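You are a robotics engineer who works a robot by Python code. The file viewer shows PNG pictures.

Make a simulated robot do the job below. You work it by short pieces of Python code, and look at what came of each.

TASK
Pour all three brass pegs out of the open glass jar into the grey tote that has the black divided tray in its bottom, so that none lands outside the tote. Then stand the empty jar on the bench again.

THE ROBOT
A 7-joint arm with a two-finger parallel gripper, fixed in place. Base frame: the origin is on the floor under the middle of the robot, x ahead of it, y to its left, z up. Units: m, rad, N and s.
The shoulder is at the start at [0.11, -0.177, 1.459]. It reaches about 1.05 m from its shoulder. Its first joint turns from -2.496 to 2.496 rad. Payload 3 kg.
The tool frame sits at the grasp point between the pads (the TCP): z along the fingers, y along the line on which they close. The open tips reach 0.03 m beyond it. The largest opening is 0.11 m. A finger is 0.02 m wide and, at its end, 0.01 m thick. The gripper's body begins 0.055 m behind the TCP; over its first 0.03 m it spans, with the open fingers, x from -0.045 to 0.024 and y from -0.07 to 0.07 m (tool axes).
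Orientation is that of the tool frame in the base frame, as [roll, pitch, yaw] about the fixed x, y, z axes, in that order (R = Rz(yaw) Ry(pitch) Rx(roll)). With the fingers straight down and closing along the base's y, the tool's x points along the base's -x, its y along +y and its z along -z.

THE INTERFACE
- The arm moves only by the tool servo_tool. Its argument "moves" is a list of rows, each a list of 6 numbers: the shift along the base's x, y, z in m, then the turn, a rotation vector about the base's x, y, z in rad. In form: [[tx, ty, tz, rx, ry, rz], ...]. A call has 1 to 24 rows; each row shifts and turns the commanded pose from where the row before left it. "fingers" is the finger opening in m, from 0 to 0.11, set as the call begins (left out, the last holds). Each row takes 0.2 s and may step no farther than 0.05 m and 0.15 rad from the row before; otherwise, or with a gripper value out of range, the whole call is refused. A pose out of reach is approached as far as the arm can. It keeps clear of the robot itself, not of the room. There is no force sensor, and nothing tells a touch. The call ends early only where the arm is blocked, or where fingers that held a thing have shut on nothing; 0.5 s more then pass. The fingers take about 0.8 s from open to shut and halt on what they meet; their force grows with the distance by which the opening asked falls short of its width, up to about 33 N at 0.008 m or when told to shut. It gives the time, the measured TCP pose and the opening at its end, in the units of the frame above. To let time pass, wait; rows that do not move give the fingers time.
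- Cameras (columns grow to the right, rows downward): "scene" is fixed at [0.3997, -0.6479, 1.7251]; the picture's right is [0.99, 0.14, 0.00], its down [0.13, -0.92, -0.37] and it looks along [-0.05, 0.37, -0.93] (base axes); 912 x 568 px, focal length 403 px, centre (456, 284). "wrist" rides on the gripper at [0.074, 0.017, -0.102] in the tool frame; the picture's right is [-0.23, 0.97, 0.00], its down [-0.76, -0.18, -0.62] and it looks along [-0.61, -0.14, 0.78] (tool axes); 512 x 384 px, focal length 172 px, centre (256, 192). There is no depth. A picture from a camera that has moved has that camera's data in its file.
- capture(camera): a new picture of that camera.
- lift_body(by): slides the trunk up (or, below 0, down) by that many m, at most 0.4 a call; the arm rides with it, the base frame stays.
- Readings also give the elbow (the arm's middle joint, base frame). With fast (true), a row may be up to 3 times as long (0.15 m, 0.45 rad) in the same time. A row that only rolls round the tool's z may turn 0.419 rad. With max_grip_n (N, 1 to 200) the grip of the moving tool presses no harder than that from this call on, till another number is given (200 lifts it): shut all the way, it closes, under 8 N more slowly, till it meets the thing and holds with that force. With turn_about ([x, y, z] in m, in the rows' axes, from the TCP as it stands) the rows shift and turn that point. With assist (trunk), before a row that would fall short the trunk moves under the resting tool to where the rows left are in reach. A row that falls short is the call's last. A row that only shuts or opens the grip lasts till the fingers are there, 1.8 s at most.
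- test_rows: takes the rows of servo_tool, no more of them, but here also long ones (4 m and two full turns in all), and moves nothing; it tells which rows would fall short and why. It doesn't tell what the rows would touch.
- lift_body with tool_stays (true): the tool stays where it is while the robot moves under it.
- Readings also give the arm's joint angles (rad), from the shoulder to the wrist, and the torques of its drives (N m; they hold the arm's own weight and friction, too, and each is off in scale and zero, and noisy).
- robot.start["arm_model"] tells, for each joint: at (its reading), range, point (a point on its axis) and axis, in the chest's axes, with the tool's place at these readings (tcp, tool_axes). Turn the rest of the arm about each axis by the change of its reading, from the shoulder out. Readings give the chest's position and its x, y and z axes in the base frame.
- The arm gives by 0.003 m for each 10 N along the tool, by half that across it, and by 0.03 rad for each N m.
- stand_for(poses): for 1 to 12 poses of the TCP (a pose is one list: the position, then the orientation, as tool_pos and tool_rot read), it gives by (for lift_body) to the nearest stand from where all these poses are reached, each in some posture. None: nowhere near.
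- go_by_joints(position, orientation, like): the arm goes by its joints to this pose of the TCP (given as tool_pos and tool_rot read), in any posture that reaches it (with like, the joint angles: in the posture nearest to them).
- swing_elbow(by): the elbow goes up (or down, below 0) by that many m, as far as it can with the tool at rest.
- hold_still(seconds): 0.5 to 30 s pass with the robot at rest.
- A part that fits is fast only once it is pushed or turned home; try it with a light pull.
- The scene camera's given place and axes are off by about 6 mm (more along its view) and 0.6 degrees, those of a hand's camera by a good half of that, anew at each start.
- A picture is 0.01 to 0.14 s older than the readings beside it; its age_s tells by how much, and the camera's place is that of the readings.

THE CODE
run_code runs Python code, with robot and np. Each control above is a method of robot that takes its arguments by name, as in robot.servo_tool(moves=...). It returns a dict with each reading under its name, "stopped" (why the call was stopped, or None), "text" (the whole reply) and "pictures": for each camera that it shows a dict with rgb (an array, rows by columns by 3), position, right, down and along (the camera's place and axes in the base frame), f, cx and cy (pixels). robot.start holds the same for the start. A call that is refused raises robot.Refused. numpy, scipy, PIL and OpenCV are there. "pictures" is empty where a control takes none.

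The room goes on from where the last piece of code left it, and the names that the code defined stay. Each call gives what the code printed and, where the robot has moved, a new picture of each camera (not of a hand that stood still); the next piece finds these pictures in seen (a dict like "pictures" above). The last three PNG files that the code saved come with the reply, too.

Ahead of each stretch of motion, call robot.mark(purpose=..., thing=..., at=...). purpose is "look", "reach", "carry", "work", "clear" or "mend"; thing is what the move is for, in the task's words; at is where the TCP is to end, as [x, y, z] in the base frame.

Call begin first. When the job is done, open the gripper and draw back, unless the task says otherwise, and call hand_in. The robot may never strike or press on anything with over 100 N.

Request:
begin()

```text
The code runs in /workdir/runs/start0.
t: 0.0
tool_pos: [0.6805, -0.0653, 1.2068]
tool_rot: [-3.141, -0.003, -3.142]
finger_gap: 0.1104
joint angles: [0.826, 0.641, -0.63, 0.103, 0.382, -0.688, 0.604]
joint torques: [0.04, 9.04, 4.68, 3.4, 0.15, 0.08, -0.04]
elbow: [0.5027, -0.185, 1.4069]
trunk travel left (down, up): [-0.765, 0.125]
chest position: [0.0025, -0.0012, 1.3735]
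chest axes: [[1.0, 0.0, -0.0021], [0.0, 1.0, 0.0015], [0.0021, -0.0015, 1.0]]
at 0 s; pictures: scene, wrist
```

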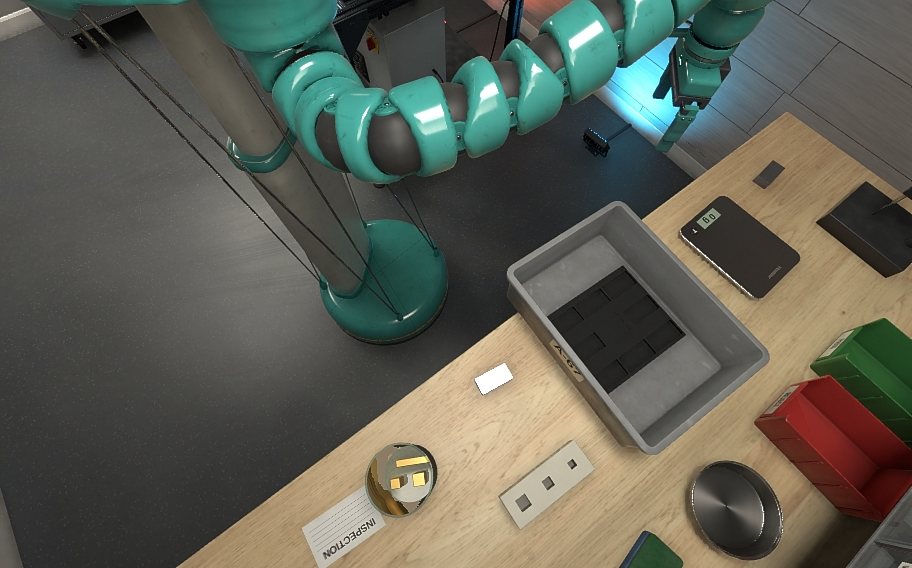

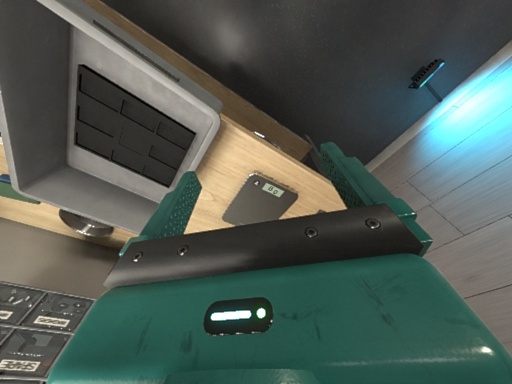

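```python
from PIL import Image
import json
s=robot.start
print({k:v for k,v in s.items() if k not in('pictures','text')})
P=s['pictures']
for c,p in P.items(): print(c,{k:v for k,v in p.items() if k!='rgb'})
def crop(p,box,sc,name):
    im=Image.fromarray(p['rgb']).crop(box); im=im.resize((int(im.width*sc),int(im.height*sc)),Image.BICUBIC); im.save(name)
crop(P['scene'],(340,420,460,540),8,'a.png')
crop(P['scene'],(490,180,790,470),3.5,'b.png')
crop(P['wrist'],(0,0,512,384),2.5,'c.png')
```

```text
{'stopped': None, 't': 0.0, 'tool_pos': [0.6805, -0.0653, 1.2068], 'tool_rot': [-3.141, -0.003, -3.142], 'finger_gap': 0.1104, 'joint angles': [0.826, 0.641, -0.63, 0.103, 0.382, -0.688, 0.604], 'joint torques': [0.04, 9.04, 4.68, 3.4, 0.15, 0.08, -0.04], 'elbow': [0.5027, -0.185, 1.4069], 'trunk travel left (down, up)': [-0.765, 0.125], 'chest position': [0.0025, -0.0012, 1.3735], 'chest axes': [[1.0, 0.0, -0.0021], [0.0, 1.0, 0.0015], [0.0021, -0.0015, 1.0]], 'arm_model': {'at': [0.82554, 0.64123, -0.63076, 0.10297, 0.38153, -0.68749, 0.60423], 'range': [[-2.46091, 2.46091], [-0.41888, 0.64577], [-0.62832, 0.62832], [-0.29671, 0.64577], [-2.86234, 2.86234], [-0.68068, 0.68068], [-3.00197, 3.00197]], 'point': [[0.1069, -0.175, 0.0856], [0.176, -0.2498, -0.0699], [0.2791, -0.3049, -0.0289], [0.4983, -0.1831, 0.0357], [0.5455, -0.1504, 0.0665], [0.675, -0.0611, 0.0315], [0.6752, -0.0612, -0.0285]], 'axis': [[0.0021, -0.0015, -1.0], [-2.2047, -2.0346, -0.0016], [0.4728, -0.5108, -1.875], [1.5276, -3.4511, 1.3253], [0.7242, 0.5021, 0.4727], [1.7046, -2.4686, 0.0106], [0.0026, -0.0025, -1.0]], 'slides': [False, False, False, False, False, False, False], 'tcp': [0.6755, -0.0616, -0.1635], 'tool_axes': [[-1.0, 0.0, -0.0026], [0.0, 1.0, -0.0025], [0.0026, -0.0025, -1.0]]}}
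scene {'position': array([ 0.3997, -0.6479,  1.7251]), 'right': array([0.9907, 0.1359, 0.    ]), 'down': array([ 0.1263, -0.9208, -0.3691]), 'along': array([-0.0502,  0.3657, -0.9294]), 'f': 403.3, 'cx': 456.0, 'cy': 284.0, 'age_s': 0.047}
wrist {'position': array([ 0.607 , -0.0485,  1.309 ]), 'right': array([ 0.2266,  0.974 , -0.002 ]), 'down': array([ 0.7633, -0.1763,  0.6215]), 'along': array([ 0.6049, -0.1423, -0.7834]), 'f': 171.6, 'cx': 256.0, 'cy': 192.0, 'age_s': 0.018}
at 0 s; pictures: a.png, b.png, c.png
```

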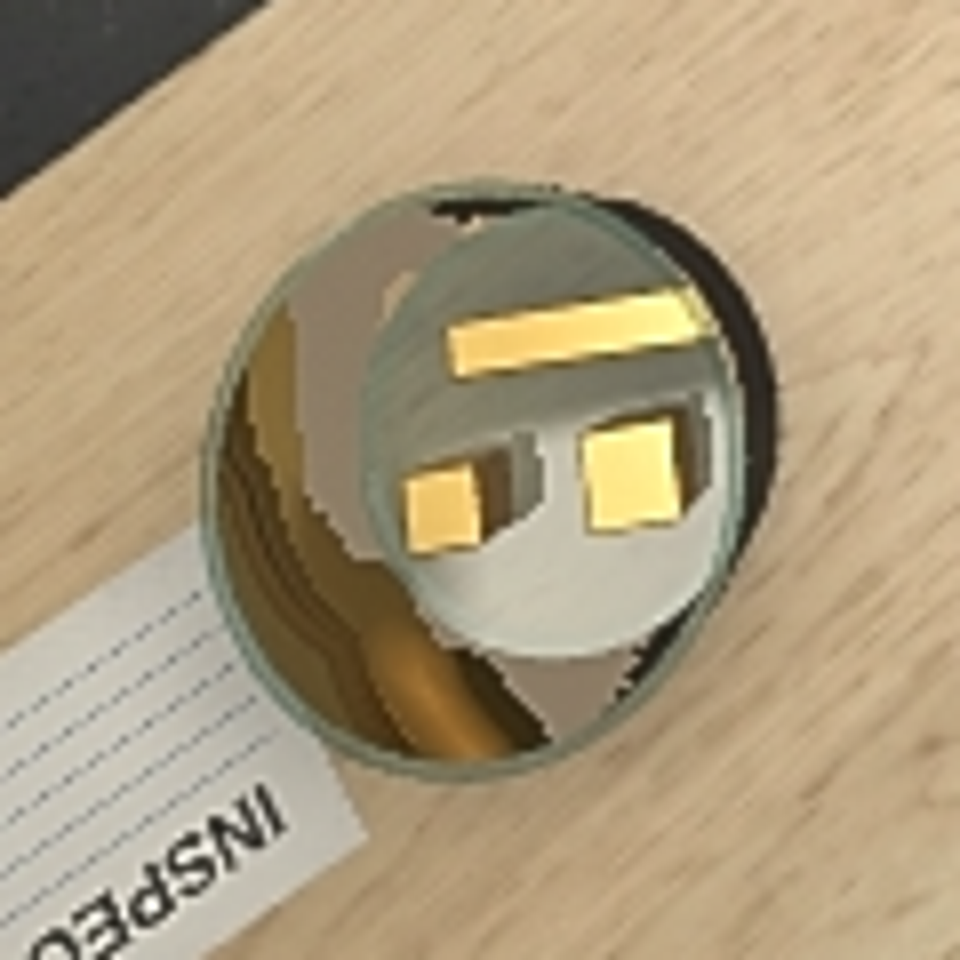

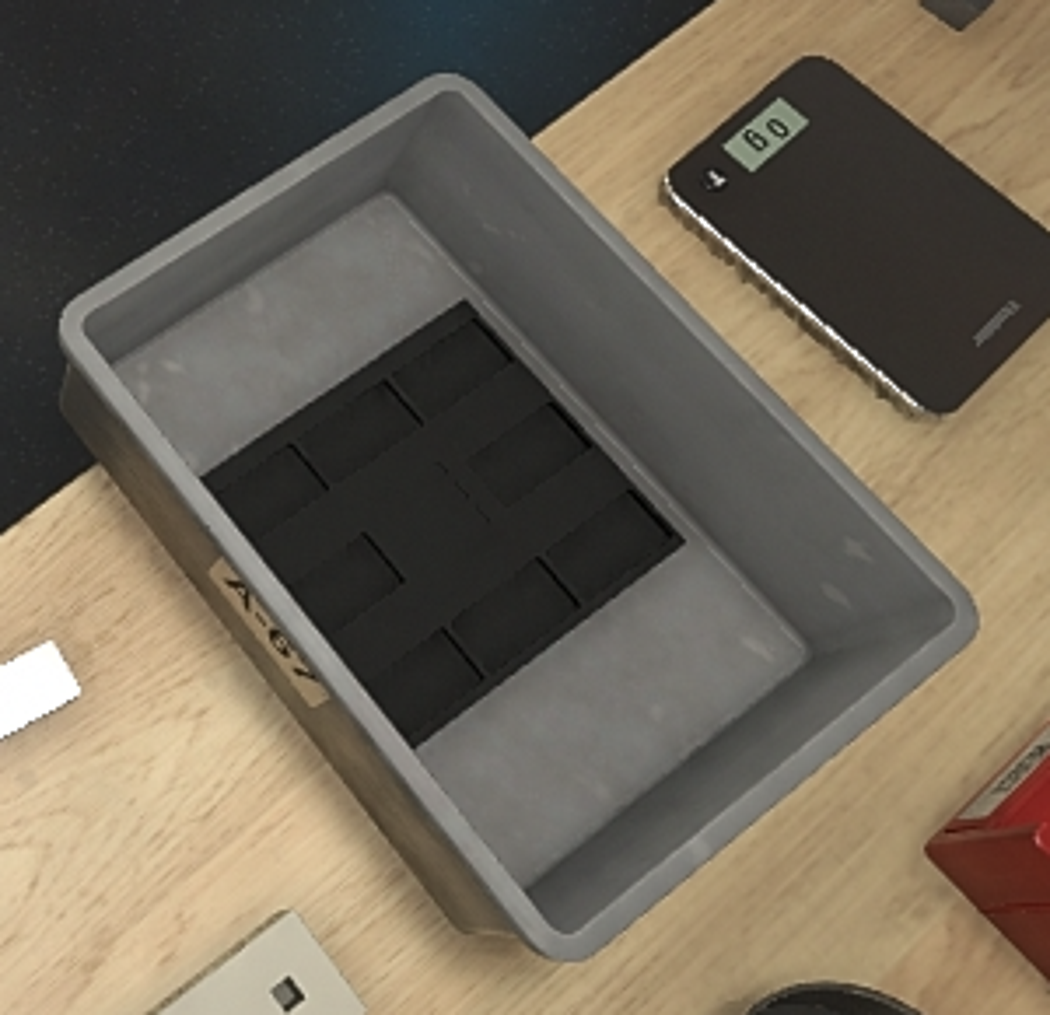

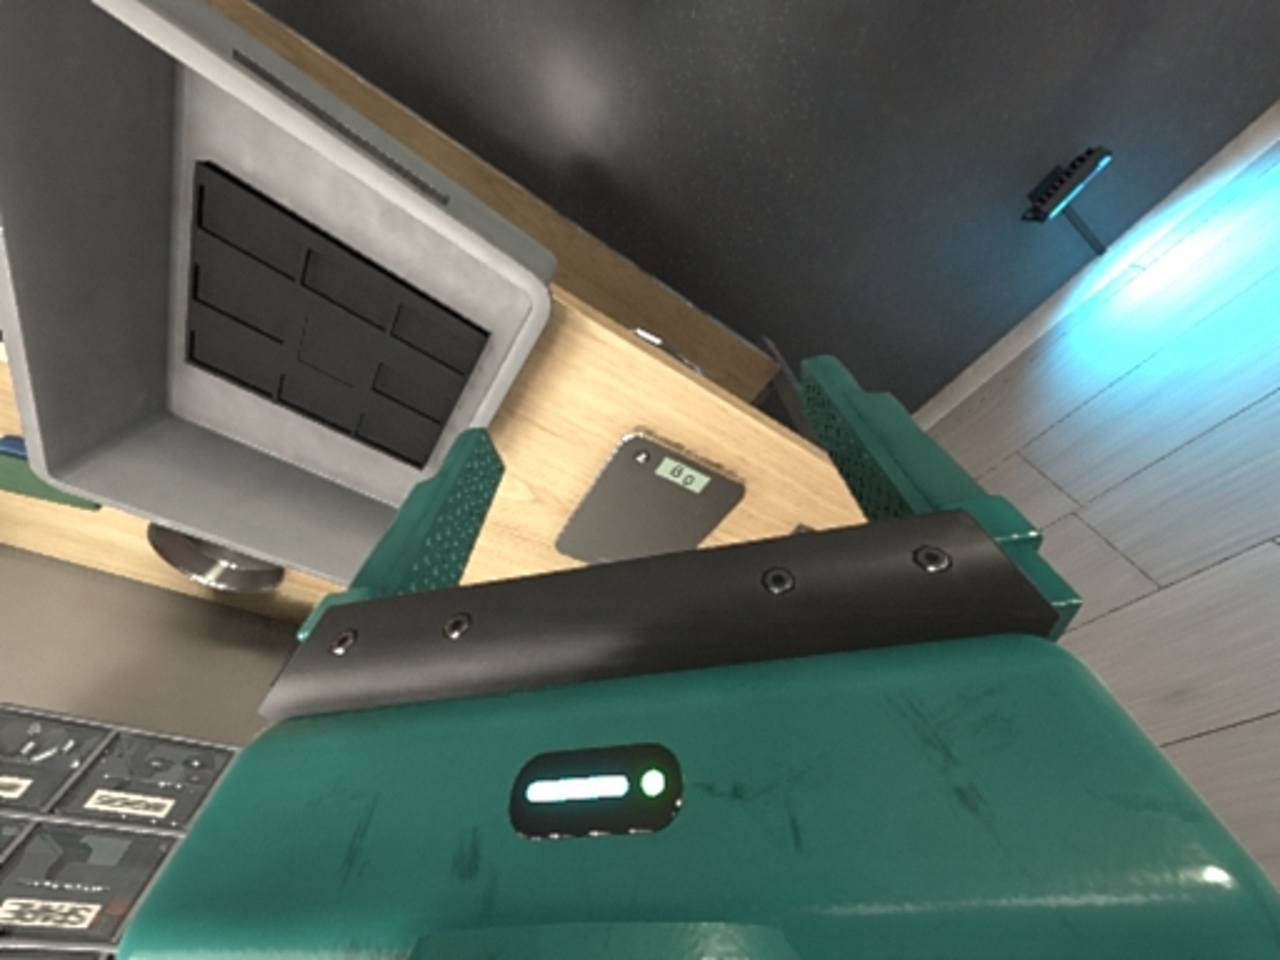

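```python
def ray(p,u,v):
    d=p['along']+p['right']*(u-p['cx'])/p['f']+p['down']*(v-p['cy'])/p['f']
    return np.array(p['position']),d/np.linalg.norm(d)
def tri(rs):
    A=np.zeros((3,3));b=np.zeros(3)
    for o,d in rs:
        M=np.eye(3)-np.outer(d,d);A+=M;b+=M@o
    x=np.linalg.solve(A,b)
    return x,[round(float(np.linalg.norm(np.cross(x-o,d))),4) for o,d in rs]
def onz(p,u,v,z):
    o,d=ray(p,u,v);return o+d*(z-o[2])/d[2]
def proj(p,X):
    d=np.array(X)-p['position'];z=d@p['along']
    return np.stack([p['cx']+p['f']*(d@p['right'])/z,p['cy']+p['f']*(d@p['down'])/z],-1)
np.set_printoptions(precision=4,suppress=True)
S0=P['scene'];W0=P['wrist']
sb=lambda x,y:(490+x/3.5,180+y/3.5)
wb=lambda x,y:(x/2.5,y/2.5)
for n,a,b in [('disp',(767,135),(682,476)),('btn',(714,180),(642,457)),('tray1',(467,300),(492,333)),('tray2',(686,541),(422,468)),('rim corner',(447,80),(545,295)),('rim far left',(562,950),(42,475))]:
    print(n,tri([ray(S0,*sb(*a)),ray(W0,*wb(*b))]))
crop(S0,(0,0,912,568),2,'a.png')
```

```text
disp (array([ 0.9295, -0.0726,  0.8942]), [0.0026, 0.0026])
btn (array([ 0.8905, -0.1136,  0.8949]), [0.0025, 0.0025])
tray1 (array([ 0.7211, -0.2244,  0.8917]), [0.0029, 0.0029])
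tray2 (array([ 0.8469, -0.3713,  0.9011]), [0.0008, 0.0008])
rim corner (array([ 0.6738, -0.1322,  0.9968]), [0.0002, 0.0002])
rim far left (array([ 0.7145, -0.6156,  1.0114]), [0.0016, 0.0016])
at 0 s; pictures: a.png
```

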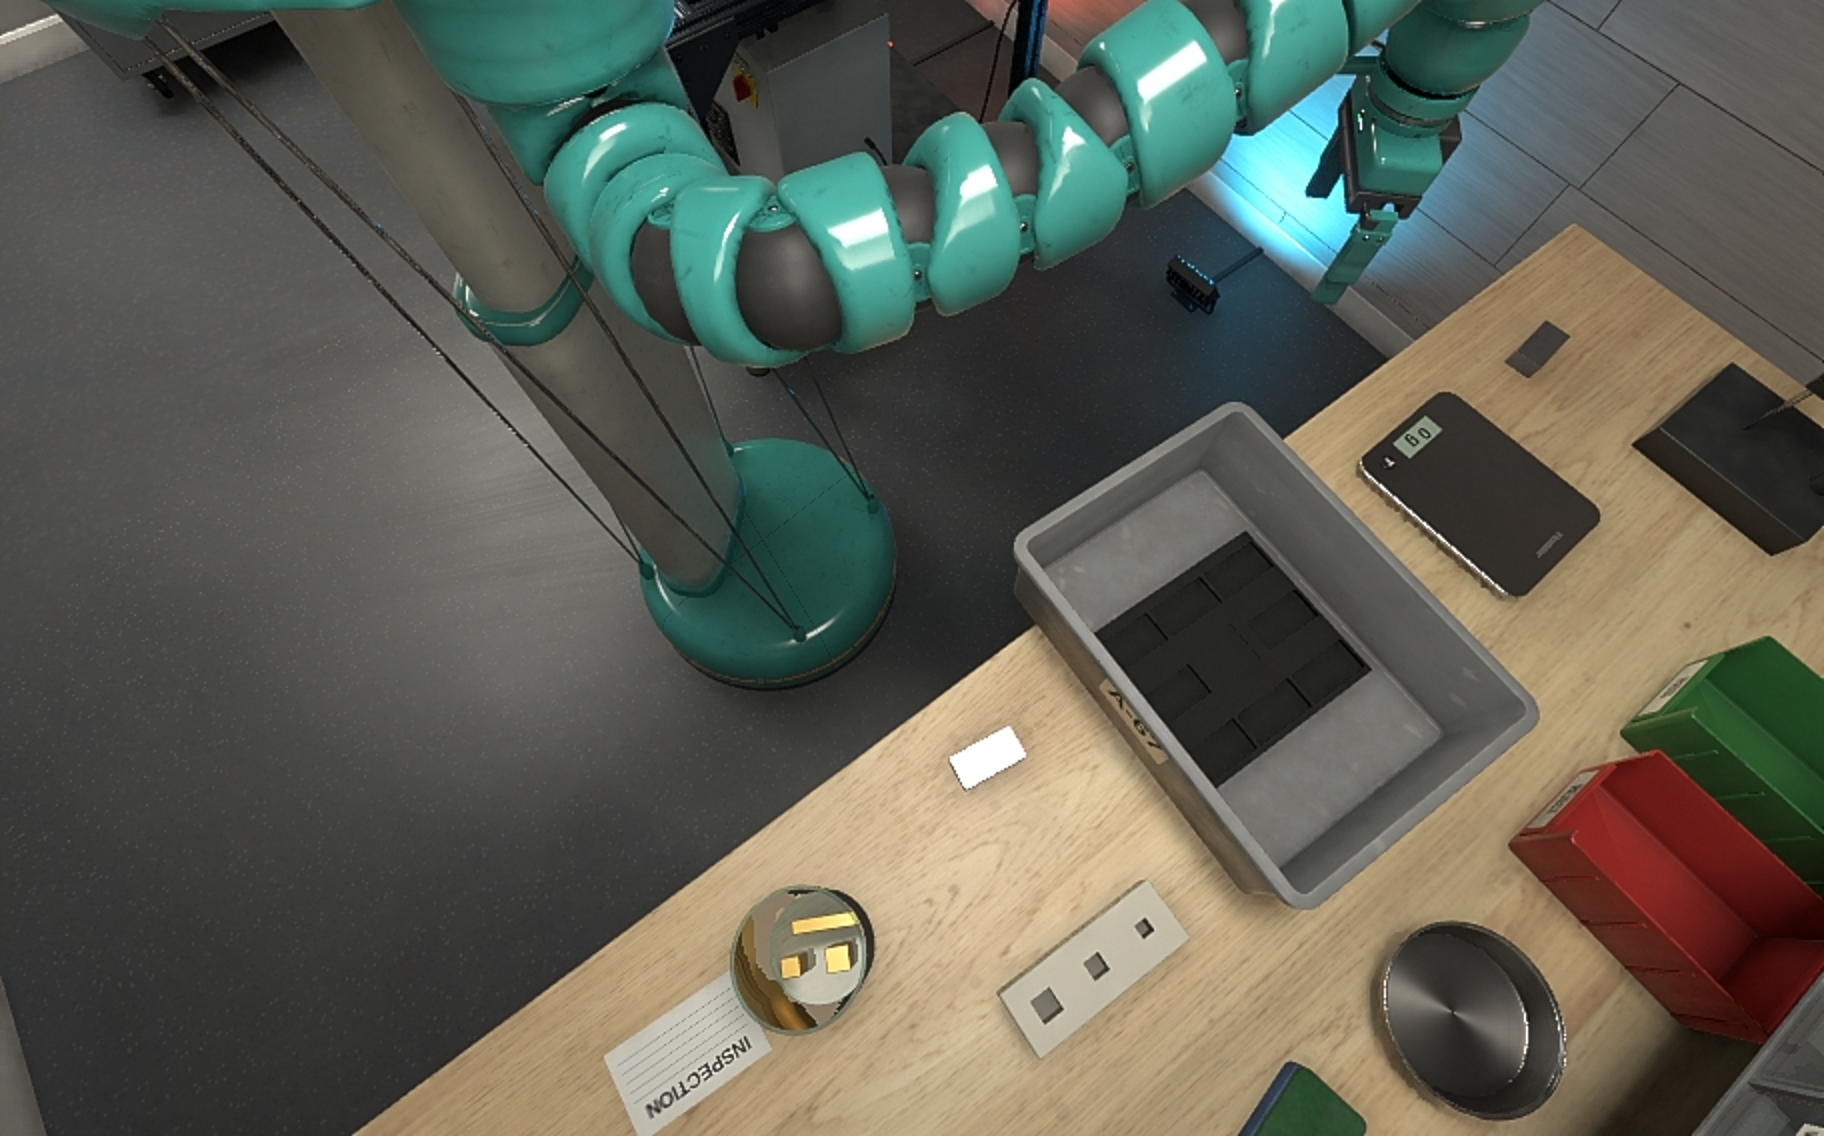

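```python
import cv2
def topview(p,z,x0,x1,y0,y1,res,name,grid=0.1):
    xs=np.arange(x0,x1,res);ys=np.arange(y1,y0,-res)
    X,Y=np.meshgrid(xs,ys);uv=proj(p,np.stack([X,Y,np.full_like(X,z)],-1)).astype(np.float32)
    im=cv2.remap(p['rgb'],uv[...,0]-0.5,uv[...,1]-0.5,cv2.INTER_CUBIC)
    for x in np.arange(np.ceil(x0/grid)*grid,x1,grid):
        c=int((x-x0)/res);cv2.line(im,(c,0),(c,im.shape[0]),(255,0,255),1);cv2.putText(im,'%.2f'%x,(c+2,12),0,0.45,(255,255,0),1)
    for y in np.arange(np.ceil(y0/grid)*grid,y1,grid):
        r=int((y1-y)/res);cv2.line(im,(0,r),(im.shape[1],r),(255,0,255),1);cv2.putText(im,'%.2f'%y,(2,r-2),0,0.45,(255,255,0),1)
    Image.fromarray(im).save(name)
topview(S0,0.878,-0.1,1.2,-1.0,0.1,0.001,'a.png')
for n,(x,y) in dict(nl=(60,325),nr=(447,70),fr=(980,620),fl=(565,962)).items(): print(n,onz(S0,*sb(x,y),1.0))
ja=lambda x,y:(340+x/8,420+y/8)
rim=[(200,480),(225,370),(290,255),(380,195),(480,178),(580,198),(680,260),(735,360),(748,450),(735,560),(680,660),(600,740),(470,782),(350,757),(260,680),(212,580)]
def circ(P):
    P=np.array(P)[:,:2];A=np.c_[2*P,np.ones(len(P))];s=np.linalg.lstsq(A,(P**2).sum(1),rcond=None)[0]
    r=np.sqrt(s[2]+s[0]**2+s[1]**2);return s[:2],r,np.std(np.linalg.norm(P-s[:2],axis=1))
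for z in (0.96,0.98,1.0,1.02,1.04,1.06): print(z,circ([onz(S0,*ja(*q),z) for q in rim]))
bot=[(362,430),(385,330),(450,250),(380,540),(440,625),(550,660),(650,630)]
print(circ([onz(S0,*ja(*q),0.883) for q in bot]))
out=[(620,198),(700,235),(755,310),(778,400),(770,500),(745,555)]
print(circ([onz(S0,*ja(*q),0.878) for q in out]))
print(circ([onz(S0,*ja(*q),0.88) for q in out+bot]))
```

```text
nl [ 0.4565 -0.3258  1.    ]
nr [ 0.6725 -0.1274  1.    ]
fr [ 0.9412 -0.4263  1.    ]
fl [ 0.7225 -0.6202  1.    ]
0.96 (array([ 0.3108, -0.7153]), np.float64(0.058690679669742014), np.float64(0.0005960825938127413))
0.98 (array([ 0.3132, -0.7135]), np.float64(0.05715648336416876), np.float64(0.0005805007719904274))
1.0 (array([ 0.3155, -0.7117]), np.float64(0.05562228705859262), np.float64(0.0005649189501681084))
1.02 (array([ 0.3178, -0.71  ]), np.float64(0.05408809075301542), np.float64(0.0005493371283457929))
1.04 (array([ 0.3201, -0.7082]), np.float64(0.05255389444744498), np.float64(0.0005337553065234724))
1.06 (array([ 0.3225, -0.7065]), np.float64(0.05101969814186885), np.float64(0.0005181734847011529))
(array([ 0.321, -0.711]), np.float64(0.048163540654149385), np.float64(0.0005340156785478466))
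(array([ 0.3204, -0.7106]), np.float64(0.051949741439984244), np.float64(0.0003376527953756254))
(array([ 0.3225, -0.7097]), np.float64(0.04997880746428484), np.float64(0.0008359030213484969))
at 0 s; pictures: a.png
```

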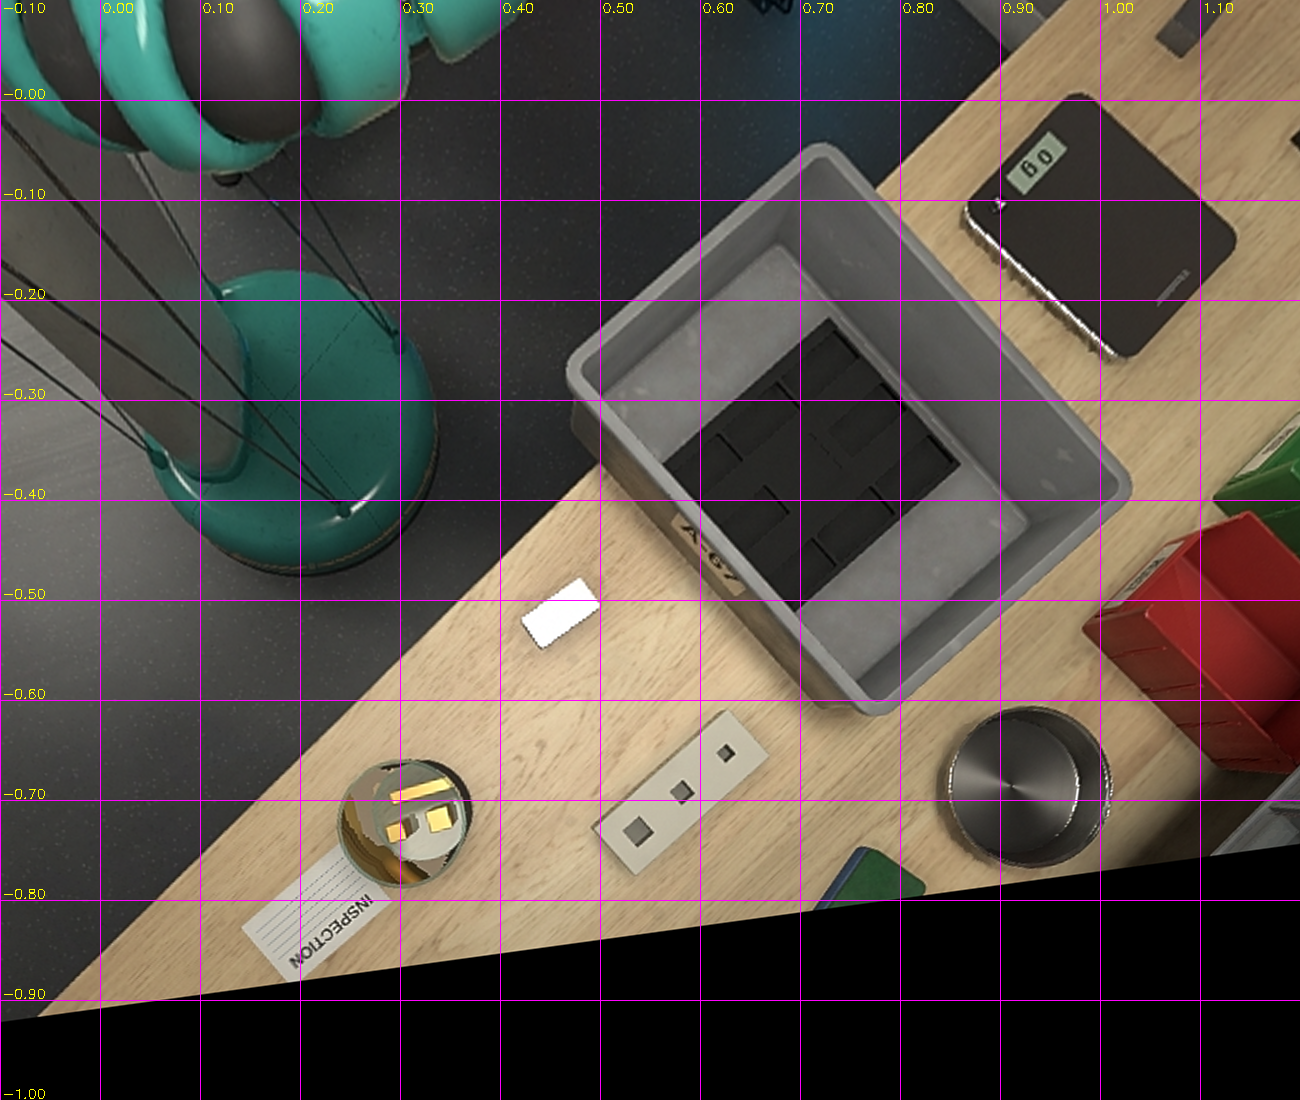

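```python
from scipy.spatial.transform import Rotation as Ro, Slerp
def side(az,pitch=0,roll=0):
    a=np.radians(az);p=np.radians(pitch)
    z=np.array([np.cos(a)*np.cos(p),np.sin(a)*np.cos(p),-np.sin(p)]);y=np.cross(z,[0,0,1]);y/=np.linalg.norm(y);x=np.cross(y,z)
    return Ro.from_matrix(np.c_[x,y,z])*Ro.from_rotvec([0,0,np.radians(roll)])
def pose(p,R): return [float(v) for v in p]+[float(v) for v in R.as_euler('xyz')]
J=np.array([0.3205,-0.71,0.96])
import warnings;warnings.filterwarnings('ignore')
p0=np.array(s['tool_pos']);R0=Ro.from_euler('xyz',s['tool_rot'])
for az in (-90,-70,-48,-30,-10,10):
    R=side(az);a=R.apply([0,0,1])
    r=robot.stand_for(poses=[pose(J-0.13*a,R),pose(J,R),pose(J+[0,0,0.17],R)])
    print(az,r['text'])
for az in (-70,-48,-30,-10,10,42):
  for sg in (1,-1):
    r=robot.stand_for(poses=[pose([0.68,-0.39,1.12],side(az)),pose([0.68,-0.39,1.09],side(az,0,sg*90)),pose([0.68,-0.39,1.09],side(az,0,sg*135))])
    print('pour',az,sg,r['text'])
```

```text
-90 by: 0.0
-70 by: 0.0
-48 by: 0.0
-30 by: 0.0
-10 by: -0.1
10 by: -0.2
pour -70 1 by: 0.0
pour -70 -1 by: 0.0
pour -48 1 by: 0.0
pour -48 -1 by: 0.0
pour -30 1 by: 0.0
pour -30 -1 by: 0.0
pour -10 1 by: 0.0
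pour -10 -1 by: 0.0
pour 10 1 by: 0.0
pour 10 -1 by: 0.0
pour 42 1 by: 0.0
pour 42 -1 by: 0.0
at 0 s; pictures: scene, wrist
```

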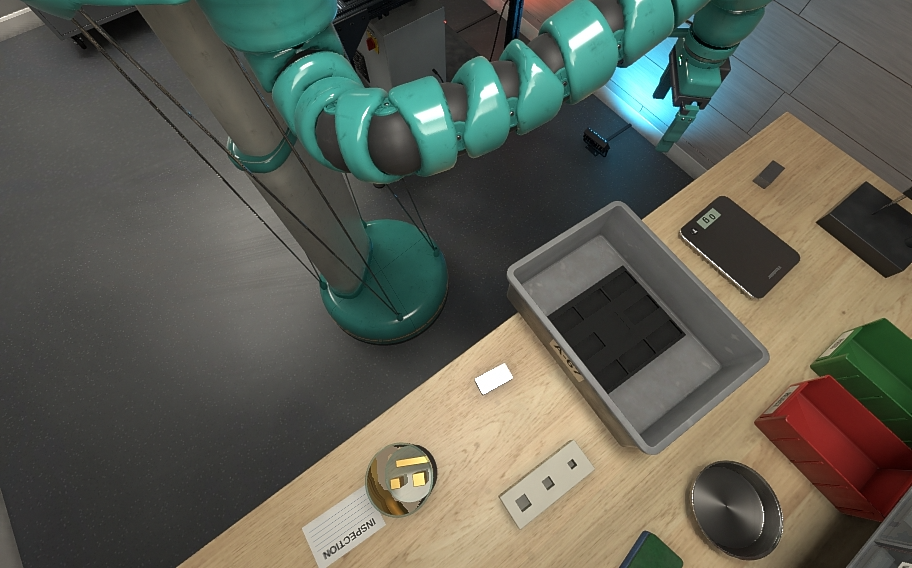

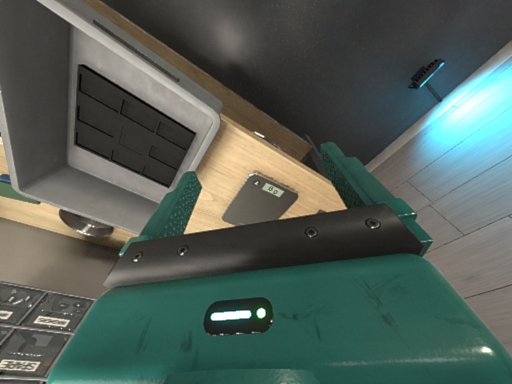

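```python
def row(pa,Ra,pb,Rb): return [float(v) for v in np.r_[np.array(pb)-np.array(pa),(Rb*Ra.inv()).as_rotvec()]]
def rows(ps): return [row(*a,*b) for a,b in zip(ps[:-1],ps[1:])]
for az in (-70,-48):
  for roll in (0,180):
    R=side(az,0,roll);a=R.apply([0,0,1])
    print(az,roll,np.degrees((R*R0.inv()).magnitude()))
    r=robot.test_rows(moves=rows([(p0,R0),(J-0.15*a+[0,0,0.1],R),(J-0.12*a,R),(J,R)]))
    print({k:v for k,v in r.items() if k!='pictures'})
```

```text
-70 0 132.06210795071436
{'stopped': None, 'text': 'would fall short: row 1, 2, 3 (row 1: joint 2, 3, 6 at its end (1 is at the shoulder); short by 0.658 m and 2.269 rad; another posture of the arm reaches the last pose; with assist the robot looks for a place from which the rows are in reach)', 'would fall short': 'row 1, 2, 3 (row 1: joint 2, 3, 6 at its end (1 is at the shoulder); short by 0.658 m and 2.269 rad; another posture of the arm reaches the last pose; with assist the robot looks for a place from which the rows are in reach)'}
-70 180 109.30122698613197
{'stopped': None, 'text': 'would fall short: row 1, 2, 3 (row 1: joint 2, 3, 6 at its end (1 is at the shoulder); short by 0.665 m and 1.902 rad; another posture of the arm reaches the last pose; with assist the robot looks for a place from which the rows are in reach)', 'would fall short': 'row 1, 2, 3 (row 1: joint 2, 3, 6 at its end (1 is at the shoulder); short by 0.665 m and 1.902 rad; another posture of the arm reaches the last pose; with assist the robot looks for a place from which the rows are in reach)'}
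-48 0 146.51184748662132
{'stopped': None, 'text': 'would fall short: row 1, 2, 3 (row 1: joint 2, 3, 6 at its end (1 is at the shoulder); short by 0.717 m and 2.548 rad; another posture of the arm reaches the last pose; with assist the robot looks for a place from which the rows are in reach)', 'would fall short': 'row 1, 2, 3 (row 1: joint 2, 3, 6 at its end (1 is at the shoulder); short by 0.717 m and 2.548 rad; another posture of the arm reaches the last pose; with assist the robot looks for a place from which the rows are in reach)'}
-48 180 99.64645313524025
{'stopped': None, 'text': 'would fall short: row 1, 2, 3 (row 1: joint 2, 3, 6 at its end (1 is at the shoulder); short by 0.718 m and 1.728 rad; another posture of the arm reaches the last pose; with assist the robot looks for a place from which the rows are in reach)', 'would fall short': 'row 1, 2, 3 (row 1: joint 2, 3, 6 at its end (1 is at the shoulder); short by 0.718 m and 1.728 rad; another posture of the arm reaches the last pose; with assist the robot looks for a place from which the rows are in reach)'}
at 0 s; pictures: scene, wrist
```

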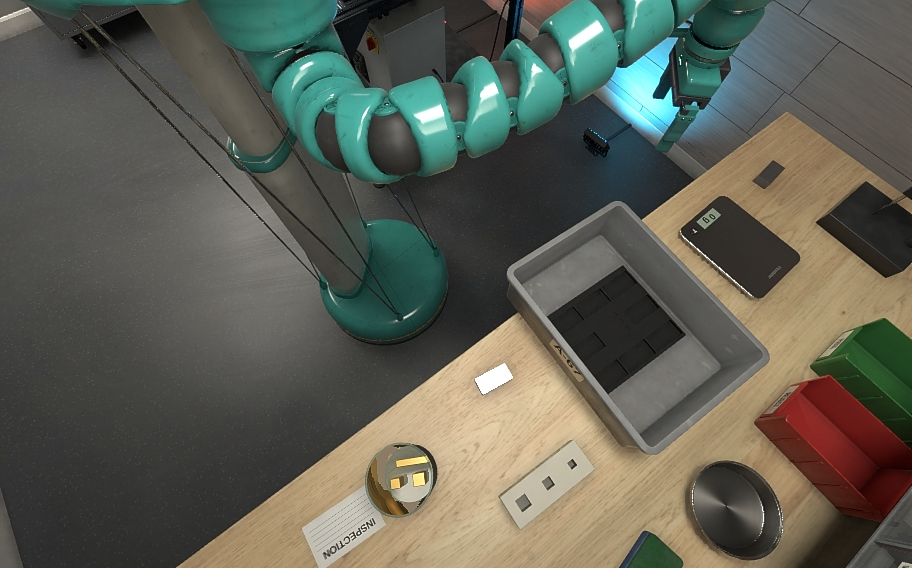

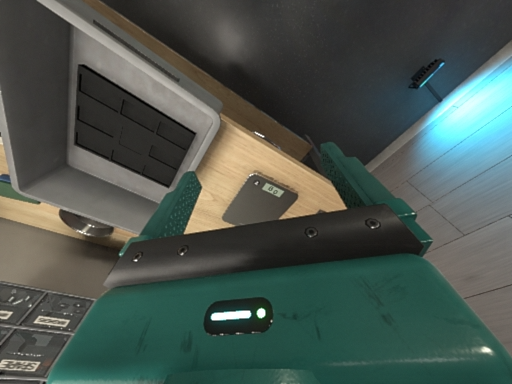

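```python
from scipy.optimize import least_squares
M=s['arm_model'];q0=np.array(M['at']);rng=np.array(M['range']);AX=np.array(M['axis']);NH=[1,3,2,4,1,3,1]
# local axes at zero posture
Rc=np.eye(3);LA=[]
for i in range(7):
    la=Rc.T@AX[i]/NH[i];LA.append(np.round(la));print(i,la)
    Rc=Rc@Ro.from_rotvec(LA[-1]*q0[i]*NH[i]).as_matrix()
TA=Rc.T@np.array(M['tool_axes']).T;print(TA);TA0=TA.copy()
pre=[[0],[.085,.065,.065],[.065,.065],[.065]*4,[.065],[.06,.065,.065],[.06]]
def rot(a,t):
    K=np.array([[0,-a[2],a[1]],[a[2],0,-a[0]],[-a[1],a[0],0]]);return np.eye(3)+np.sin(t)*K+(1-np.cos(t))*K@K
SH=np.array([0.11,-0.177,1.459])
def fk(q,dz=0,pts=False):
    p=SH+[0,0,dz];R=np.eye(3);L=[]
    for i in range(7):
        r=rot(LA[i],q[i])
        for d in pre[i]:
            p=p-R[:,2]*d;L.append(p);R=R@r
    p=p-R[:,2]*0.135;L.append(p)
    return (p,R@TA,np.array(L)) if pts else (p,R@TA)
p,R,L=fk(q0,0,True);print(p,R);print(L[[0,3,5,9,10,13,14]]-np.array(s['chest position'])-np.array(M['point']))
```

```text
0 [ 0.0021 -0.0015 -1.    ]
1 [ 0.     -1.     -0.0005]
2 [-1.      0.0005 -0.0026]
3 [ 0.0023 -1.      0.0001]
4 [ 0.0011  0.0009 -1.    ]
5 [ 0.0022 -1.     -0.0012]
6 [ 0.0008 -0.0025 -1.    ]
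[[-1.      0.0001  0.002 ]
 [ 0.0001  1.     -0.0016]
 [-0.002  -0.0016 -1.    ]]
[ 0.6775 -0.0629  1.2093] [[-1.      0.      0.0026]
 [ 0.      1.     -0.0025]
 [-0.0026 -0.0025 -1.    ]]
[[ 0.0006 -0.0008 -0.0001]
 [ 0.0001 -0.0004 -0.0002]
 [-0.     -0.0003 -0.0006]
 [-0.0005 -0.0007 -0.001 ]
 [-0.0005 -0.0008 -0.0011]
 [-0.0001 -0.0004 -0.0007]
 [-0.0002 -0.0004 -0.0007]]
at 0 s; pictures: none, as the robot has not moved
```

```python
def err(q,p,R,dz):
    pp,RR=fk(q,dz);return np.r_[pp-p,0.3*Ro.from_matrix(RR@R.as_matrix().T).as_rotvec()]
def ik(p,R,dz,qi,q3=None,w=1e-3):
    qi=np.clip(qi,rng[:,0]+1e-3,rng[:,1]-1e-3)
    f=lambda q:np.r_[err(q,p,R,dz),w*(q-qi)*np.array(NH),0 if q3 is None else (q[2]-q3)]
    r=least_squares(f,qi,bounds=(rng[:,0],rng[:,1]),max_nfev=60)
    return r.x,np.linalg.norm(err(r.x,p,R,dz))
rs=np.random.default_rng(0)
def fam(p,R,dz,q3s=(-0.5,-0.25,0,0.25)):
    for q3 in q3s:
        sol=[]
        for k in range(8):
            q,e=ik(p,R,dz,rs.uniform(rng[:,0],rng[:,1]),q3,1e-4)
            if e<1e-3 and not any(np.abs(q-x).max()<0.1 for x in sol):
                sol.append(q);L=fk(q,dz,True)[2]
                print('  ',q.round(2),'elbow',L[7].round(2),'mincol',np.linalg.norm(L[:,:2],axis=1).min().round(2),'minz',L[:,2].min().round(2))
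for dz in (0,-0.2):
  for az in (-70,-50):
    R=side(az);a=R.apply([0,0,1])
    print(dz,az,'pre');fam(J-0.09*a,R,dz)
print(proj(S0,np.array([[0,0,z] for z in (0,0.1,0.5,0.8,1.0,1.2)])))
```

```text
0 -70 pre
   [ 1.6  -0.15 -0.5   0.5  -2.26  0.26 -1.83] elbow [ 0.25 -0.1   1.06] mincol 0.16 minz 0.96
   [ 1.6  -0.15 -0.5   0.5   0.88 -0.26  1.31] elbow [ 0.25 -0.1   1.06] mincol 0.16 minz 0.96
   [ 1.37 -0.11 -0.25  0.51  0.9  -0.13  1.78] elbow [ 0.17 -0.09  1.01] mincol 0.16 minz 0.94
   [ 1.15 -0.11  0.    0.52  2.74  0.06  0.39] elbow [ 0.08 -0.11  1.  ] mincol 0.13 minz 0.93
   [ 0.93 -0.12  0.25  0.51 -0.97 -0.18 -1.73] elbow [ 0.01 -0.16  1.01] mincol 0.14 minz 0.94
   [ 0.93 -0.12  0.25  0.51  2.17  0.18  1.41] elbow [ 0.01 -0.16  1.01] mincol 0.14 minz 0.94
0 -50 pre
   [ 2.1  -0.13 -0.5   0.49  0.67 -0.52  1.41] elbow [ 0.26 -0.18  1.06] mincol 0.19 minz 0.96
   [ 2.1  -0.13 -0.5   0.49 -2.47  0.52 -1.74] elbow [ 0.26 -0.18  1.06] mincol 0.19 minz 0.96
   [ 1.88 -0.09 -0.25  0.49 -2.08  0.4  -1.48] elbow [ 0.2  -0.15  1.01] mincol 0.19 minz 0.94
   [ 1.88 -0.09 -0.25  0.49  1.06 -0.4   1.66] elbow [ 0.2  -0.15  1.01] mincol 0.19 minz 0.94
   [ 1.64 -0.07 -0.    0.49 -1.75  0.26 -1.32] elbow [ 0.11 -0.14  0.99] mincol 0.17 minz 0.92
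   [ 1.64 -0.07 -0.    0.49  1.39 -0.26  1.82] elbow [ 0.11 -0.14  0.99] mincol 0.17 minz 0.92
   [ 1.38 -0.07  0.25  0.48  1.83 -0.12  1.82] elbow [ 0.03 -0.15  1.01] mincol 0.14 minz 0.94
-0.2 -70 pre
-0.2 -50 pre
[[389.2426 281.7597]
 [385.7321 273.2193]
 [367.0142 227.6829]
 [344.7978 173.6353]
 [322.5935 119.617 ]
 [289.3094  38.6443]]
at 0 s; pictures: none, as the robot has not moved
```

```python
TC=np.array([[0.452,-0.326],[0.6725,-0.123],[0.945,-0.426],[0.7225,-0.624]])
RIM=np.array([np.r_[TC[i]+(TC[(i+1)%4]-TC[i])*t,z] for i in range(4) for t in np.linspace(0,1,40) for z in (1.003,0.95,0.9)])
def clr(q,dz):
    L=fk(q,dz,True)[2][:-1];return np.linalg.norm(L[:,None]-RIM[None],axis=2).min()
def show(p,R,dz,qi=np.array([1.0,-0.05,-0.25,0.49,1.06,-0.4,1.0])):
    for q3 in (-0.6,-0.4,-0.2,0):
        q,e=ik(np.array(p),R,dz,qi,q3,1e-3);L=fk(q,dz,True)[2]
        print('  ',q.round(2),'e',round(e,4),'elbow',L[9].round(2),'clr',clr(q,dz).round(3),'minz',L[:,2].min().round(2))
for dz in (0,0.1):
    print('dz',dz)
    R=side(-55);a=R.apply([0,0,1])
    print('pre');show(J-0.12*a+[0,0,0.02],R,dz)
    print('grasp');show(J-0.008*a,R,dz)
    print('carry');show([0.55,-0.55,1.13],side(-25),dz)
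    print('over');show([0.69,-0.46,1.12],side(-10),dz)
    print('pour');show([0.69,-0.46,1.08],side(-10,0,-125),dz)
    print('pour p');show([0.69,-0.46,1.05],side(-10,15,-125),dz)
```

```text
dz 0
pre
   [ 1.94 -0.17 -0.6   0.55  0.59 -0.53  1.37] e 0.0 elbow [ 0.26 -0.26  1.02] clr 0.202 minz 0.98
   [ 1.86 -0.15 -0.4   0.55  0.86 -0.44  1.59] e 0.0 elbow [ 0.23 -0.23  0.98] clr 0.243 minz 0.98
   [ 1.75 -0.13 -0.2   0.54  1.08 -0.34  1.78] e 0.0 elbow [ 0.17 -0.21  0.94] clr 0.3 minz 0.94
   [ 1.61 -0.11 -0.    0.54  1.26 -0.23  1.96] e 0.0 elbow [ 0.11 -0.21  0.93] clr 0.329 minz 0.93
grasp
   [ 2.12 -0.12 -0.6   0.41  0.51 -0.42  1.23] e 0.0 elbow [ 0.27 -0.32  1.02] clr 0.181 minz 0.96
   [ 1.85 -0.06 -0.4   0.43  0.83 -0.33  1.5 ] e 0.0 elbow [ 0.24 -0.3   0.97] clr 0.217 minz 0.96
   [ 1.62 -0.02 -0.2   0.44  1.06 -0.25  1.72] e 0.0 elbow [ 0.19 -0.3   0.94] clr 0.266 minz 0.94
   [ 1.39 -0.01 -0.    0.44  1.24 -0.15  1.94] e 0.0 elbow [ 0.13 -0.3   0.93] clr 0.311 minz 0.93
carry
   [ 1.06  0.01 -0.6   0.57  0.21 -0.44  1.83] e 0.0 elbow [ 0.33 -0.24  1.08] clr 0.16 minz 1.07
   [ 1.02  0.02 -0.4   0.57  0.39 -0.4   2.12] e 0.0 elbow [ 0.31 -0.26  1.03] clr 0.159 minz 1.02
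   [ 0.97  0.02 -0.2   0.57  0.54 -0.35  2.41] e 0.0 elbow [ 0.27 -0.29  1.  ] clr 0.177 minz 0.99
   [ 0.92  0.03 -0.    0.57  0.64 -0.3   2.71] e 0.0 elbow [ 0.22 -0.33  0.99] clr 0.182 minz 0.98
over
   [ 1.04  0.04 -0.6   0.46  0.24 -0.37  1.79] e 0.0 elbow [ 0.37 -0.22  1.08] clr 0.113 minz 1.08
   [ 0.9   0.07 -0.4   0.48  0.42 -0.35  2.07] e 0.0 elbow [ 0.35 -0.25  1.04] clr 0.1 minz 1.03
   [ 0.77  0.09 -0.2   0.49  0.57 -0.31  2.34] e 0.0 elbow [ 0.33 -0.28  1.01] clr 0.099 minz 1.0
   [ 0.64  0.09 -0.    0.49  0.69 -0.26  2.61] e 0.0 elbow [ 0.31 -0.32  1.  ] clr 0.114 minz 0.99
pour
   [ 1.15  0.01 -0.6   0.42  0.32 -0.36 -0.52] e 0.0 elbow [ 0.36 -0.22  1.06] clr 0.077 minz 1.06
   [ 0.96  0.05 -0.4   0.45  0.52 -0.33 -0.24] e 0.0 elbow [ 0.34 -0.24  1.02] clr 0.077 minz 1.02
   [ 0.8   0.07 -0.2   0.46  0.68 -0.28  0.02] e 0.0 elbow [ 0.32 -0.28  0.99] clr 0.077 minz 0.99
   [ 0.64  0.08 -0.    0.46  0.8  -0.23  0.29] e 0.0 elbow [ 0.3  -0.31  0.98] clr 0.077 minz 0.98
pour p
   [ 1.06  0.04 -0.6   0.45 -0.04 -0.39 -0.27] e 0.0 elbow [ 0.37 -0.23  1.08] clr 0.082 minz 1.05
   [ 0.9   0.07 -0.4   0.47  0.17 -0.39  0.  ] e 0.0 elbow [ 0.36 -0.25  1.04] clr 0.082 minz 1.03
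   [ 0.76  0.09 -0.2   0.48  0.36 -0.37  0.27] e 0.0 elbow [ 0.33 -0.28  1.01] clr 0.082 minz 1.0
   [ 0.63  0.1  -0.    0.48  0.54 -0.33  0.52] e 0.0 elbow [ 0.31 -0.32  1.  ] clr 0.082 minz 0.99
dz 0.1
pre
   [ 2.46 -0.23 -0.6   0.47  0.4  -0.58  1.  ] e 0.0182 elbow [ 0.27 -0.3   1.12] clr 0.218 minz 0.99
   [ 2.35 -0.17 -0.4   0.44  0.85 -0.51  1.18] e 0.0 elbow [ 0.25 -0.26  1.06] clr 0.223 minz 0.98
   [ 1.97 -0.12 -0.2   0.43  1.3  -0.36  1.34] e 0.0 elbow [ 0.19 -0.22  1.02] clr 0.289 minz 0.98
   [ 1.61 -0.09 -0.    0.43  1.74 -0.22  1.35] e 0.0 elbow [ 0.11 -0.2   1.  ] clr 0.329 minz 0.98
grasp
   [ 2.46 -0.18 -0.59  0.35  0.38 -0.43  0.98] e 0.0353 elbow [ 0.28 -0.34  1.12] clr 0.209 minz 0.99
   [ 2.27 -0.07 -0.4   0.3   0.95 -0.36  1.03] e 0.0 elbow [ 0.23 -0.32  1.05] clr 0.225 minz 0.96
   [ 1.78 -0.01 -0.2   0.32  1.48 -0.25  1.14] e 0.0 elbow [ 0.18 -0.3   1.01] clr 0.271 minz 0.96
   [ 1.39  0.01 -0.    0.32  2.04 -0.16  1.05] e 0.0 elbow [ 0.13 -0.31  1.  ] clr 0.311 minz 0.96
carry
   [ 1.35 -0.06 -0.6   0.48  0.43 -0.41  1.51] e 0.0 elbow [ 0.32 -0.23  1.14] clr 0.182 minz 1.13
   [ 1.2  -0.03 -0.4   0.49  0.65 -0.35  1.78] e 0.0 elbow [ 0.29 -0.24  1.09] clr 0.182 minz 1.09
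   [ 1.06 -0.01 -0.2   0.49  0.81 -0.28  2.05] e 0.0 elbow [ 0.25 -0.26  1.06] clr 0.182 minz 1.06
   [ 0.91  0.   -0.    0.49  0.91 -0.21  2.33] e 0.0 elbow [ 0.2  -0.3   1.05] clr 0.182 minz 1.05
over
   [ 1.35 -0.02 -0.6   0.36  0.43 -0.35  1.43] e 0.0 elbow [ 0.36 -0.23  1.14] clr 0.117 minz 1.12
   [ 1.07  0.04 -0.4   0.39  0.69 -0.3   1.71] e 0.0 elbow [ 0.33 -0.24  1.1 ] clr 0.117 minz 1.1
   [ 0.84  0.06 -0.2   0.41  0.88 -0.24  1.95] e 0.0 elbow [ 0.31 -0.27  1.07] clr 0.117 minz 1.07
   [ 0.63  0.07 -0.    0.41  1.03 -0.18  2.18] e 0.0 elbow [ 0.28 -0.31  1.06] clr 0.117 minz 1.06
pour
   [ 1.53 -0.05 -0.6   0.3   0.46 -0.35 -0.92] e 0.0 elbow [ 0.35 -0.24  1.13] clr 0.077 minz 1.08
   [ 1.16  0.03 -0.4   0.35  0.8  -0.29 -0.65] e 0.0 elbow [ 0.33 -0.25  1.09] clr 0.077 minz 1.08
   [ 0.89  0.06 -0.2   0.37  1.04 -0.23 -0.44] e 0.0 elbow [ 0.3  -0.27  1.06] clr 0.077 minz 1.06
   [ 0.64  0.07 -0.    0.38  1.27 -0.16 -0.27] e 0.0 elbow [ 0.28 -0.3   1.05] clr 0.077 minz 1.05
pour p
   [ 1.37 -0.02 -0.6   0.34  0.12 -0.33 -0.59] e 0.0 elbow [ 0.36 -0.23  1.14] clr 0.082 minz 1.05
   [ 1.08  0.04 -0.4   0.38  0.37 -0.31 -0.28] e 0.0 elbow [ 0.34 -0.25  1.1 ] clr 0.082 minz 1.05
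   [ 0.84  0.07 -0.2   0.4   0.56 -0.28 -0.01] e 0.0 elbow [ 0.31 -0.27  1.07] clr 0.082 minz 1.05
   [ 0.63  0.08 -0.    0.41  0.71 -0.24  0.25] e 0.0 elbow [ 0.29 -0.31  1.06] clr 0.082 minz 1.05
at 0 s; pictures: none, as the robot has not moved
```

```python
AZ=-55
Rg=side(AZ);a=Rg.apply([0,0,1])
pre1=J-0.15*a+[0,0,0.04]
q1,e=ik(pre1,Rg,0,np.array([1.86,-0.15,-0.4,0.55,0.86,-0.44,1.59]),-0.35);print(q1,e)
path=[]
for t in np.linspace(0,1,21):
    q=q0+(q1-q0)*t;p,R,L=fk(q,0,True);path.append((p,Ro.from_matrix(R)))
    print(round(t,2),p,R[:,2].round(2),clr(q,0).round(3),np.linalg.norm(RIM-p,axis=1).min().round(3))
path[0]=(p0,R0)
print(robot.test_rows(moves=rows(path))['text'])
```

```text
[ 1.8374 -0.1617 -0.35    0.5839  0.9298 -0.4481  1.7059] 1.3537019227005145e-06
0.0 [ 0.6775 -0.0629  1.2093] [ 0. -0. -1.] 0.347 0.215
0.05 [ 0.6921 -0.0692  1.2146] [ 0.04  0.17 -0.99] 0.346 0.219
0.1 [ 0.7074 -0.0829  1.2233] [ 0.09  0.32 -0.94] 0.324 0.227
0.15 [ 0.7224 -0.1048  1.2338] [ 0.16  0.46 -0.87] 0.301 0.236
0.2 [ 0.7357 -0.135   1.2445] [ 0.25  0.57 -0.78] 0.278 0.245
0.25 [ 0.746  -0.1732  1.2537] [ 0.35  0.65 -0.68] 0.258 0.252
0.3 [ 0.7516 -0.2184  1.2602] [ 0.46  0.69 -0.56] 0.24 0.257
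0.35 [ 0.7514 -0.2692  1.2628] [ 0.57  0.69 -0.45] 0.218 0.263
0.4 [ 0.744  -0.3237  1.2606] [ 0.68  0.66 -0.33] 0.199 0.27
0.45 [ 0.7289 -0.3797  1.2532] [ 0.78  0.59 -0.22] 0.184 0.282
0.5 [ 0.7056 -0.4348  1.2406] [ 0.86  0.49 -0.12] 0.174 0.264
0.55 [ 0.6743 -0.4867  1.2229] [ 0.93  0.36 -0.04] 0.17 0.227
0.6 [ 0.6357 -0.5333  1.2009] [0.97 0.22 0.02] 0.171 0.198
0.65 [ 0.5909 -0.5725  1.1754] [0.99 0.07 0.07] 0.174 0.184
0.7 [ 0.5411 -0.6031  1.1476] [ 0.99 -0.09  0.1 ] 0.181 0.188
0.75 [ 0.4881 -0.624   1.1187] [ 0.96 -0.24  0.11] 0.192 0.209
0.8 [ 0.4337 -0.6348  1.09  ] [ 0.91 -0.39  0.11] 0.206 0.238
0.85 [ 0.3795 -0.6357  1.0627] [ 0.85 -0.52  0.1 ] 0.221 0.269
0.9 [ 0.3273 -0.6273  1.038 ] [ 0.77 -0.64  0.07] 0.237 0.297
0.95 [ 0.2786 -0.6106  1.0168] [ 0.67 -0.74  0.04] 0.252 0.32
1.0 [ 0.2345 -0.5871  1.    ] [ 0.57 -0.82  0.  ] 0.267 0.337
every row is in reach
at 0 s; pictures: scene, wrist
```

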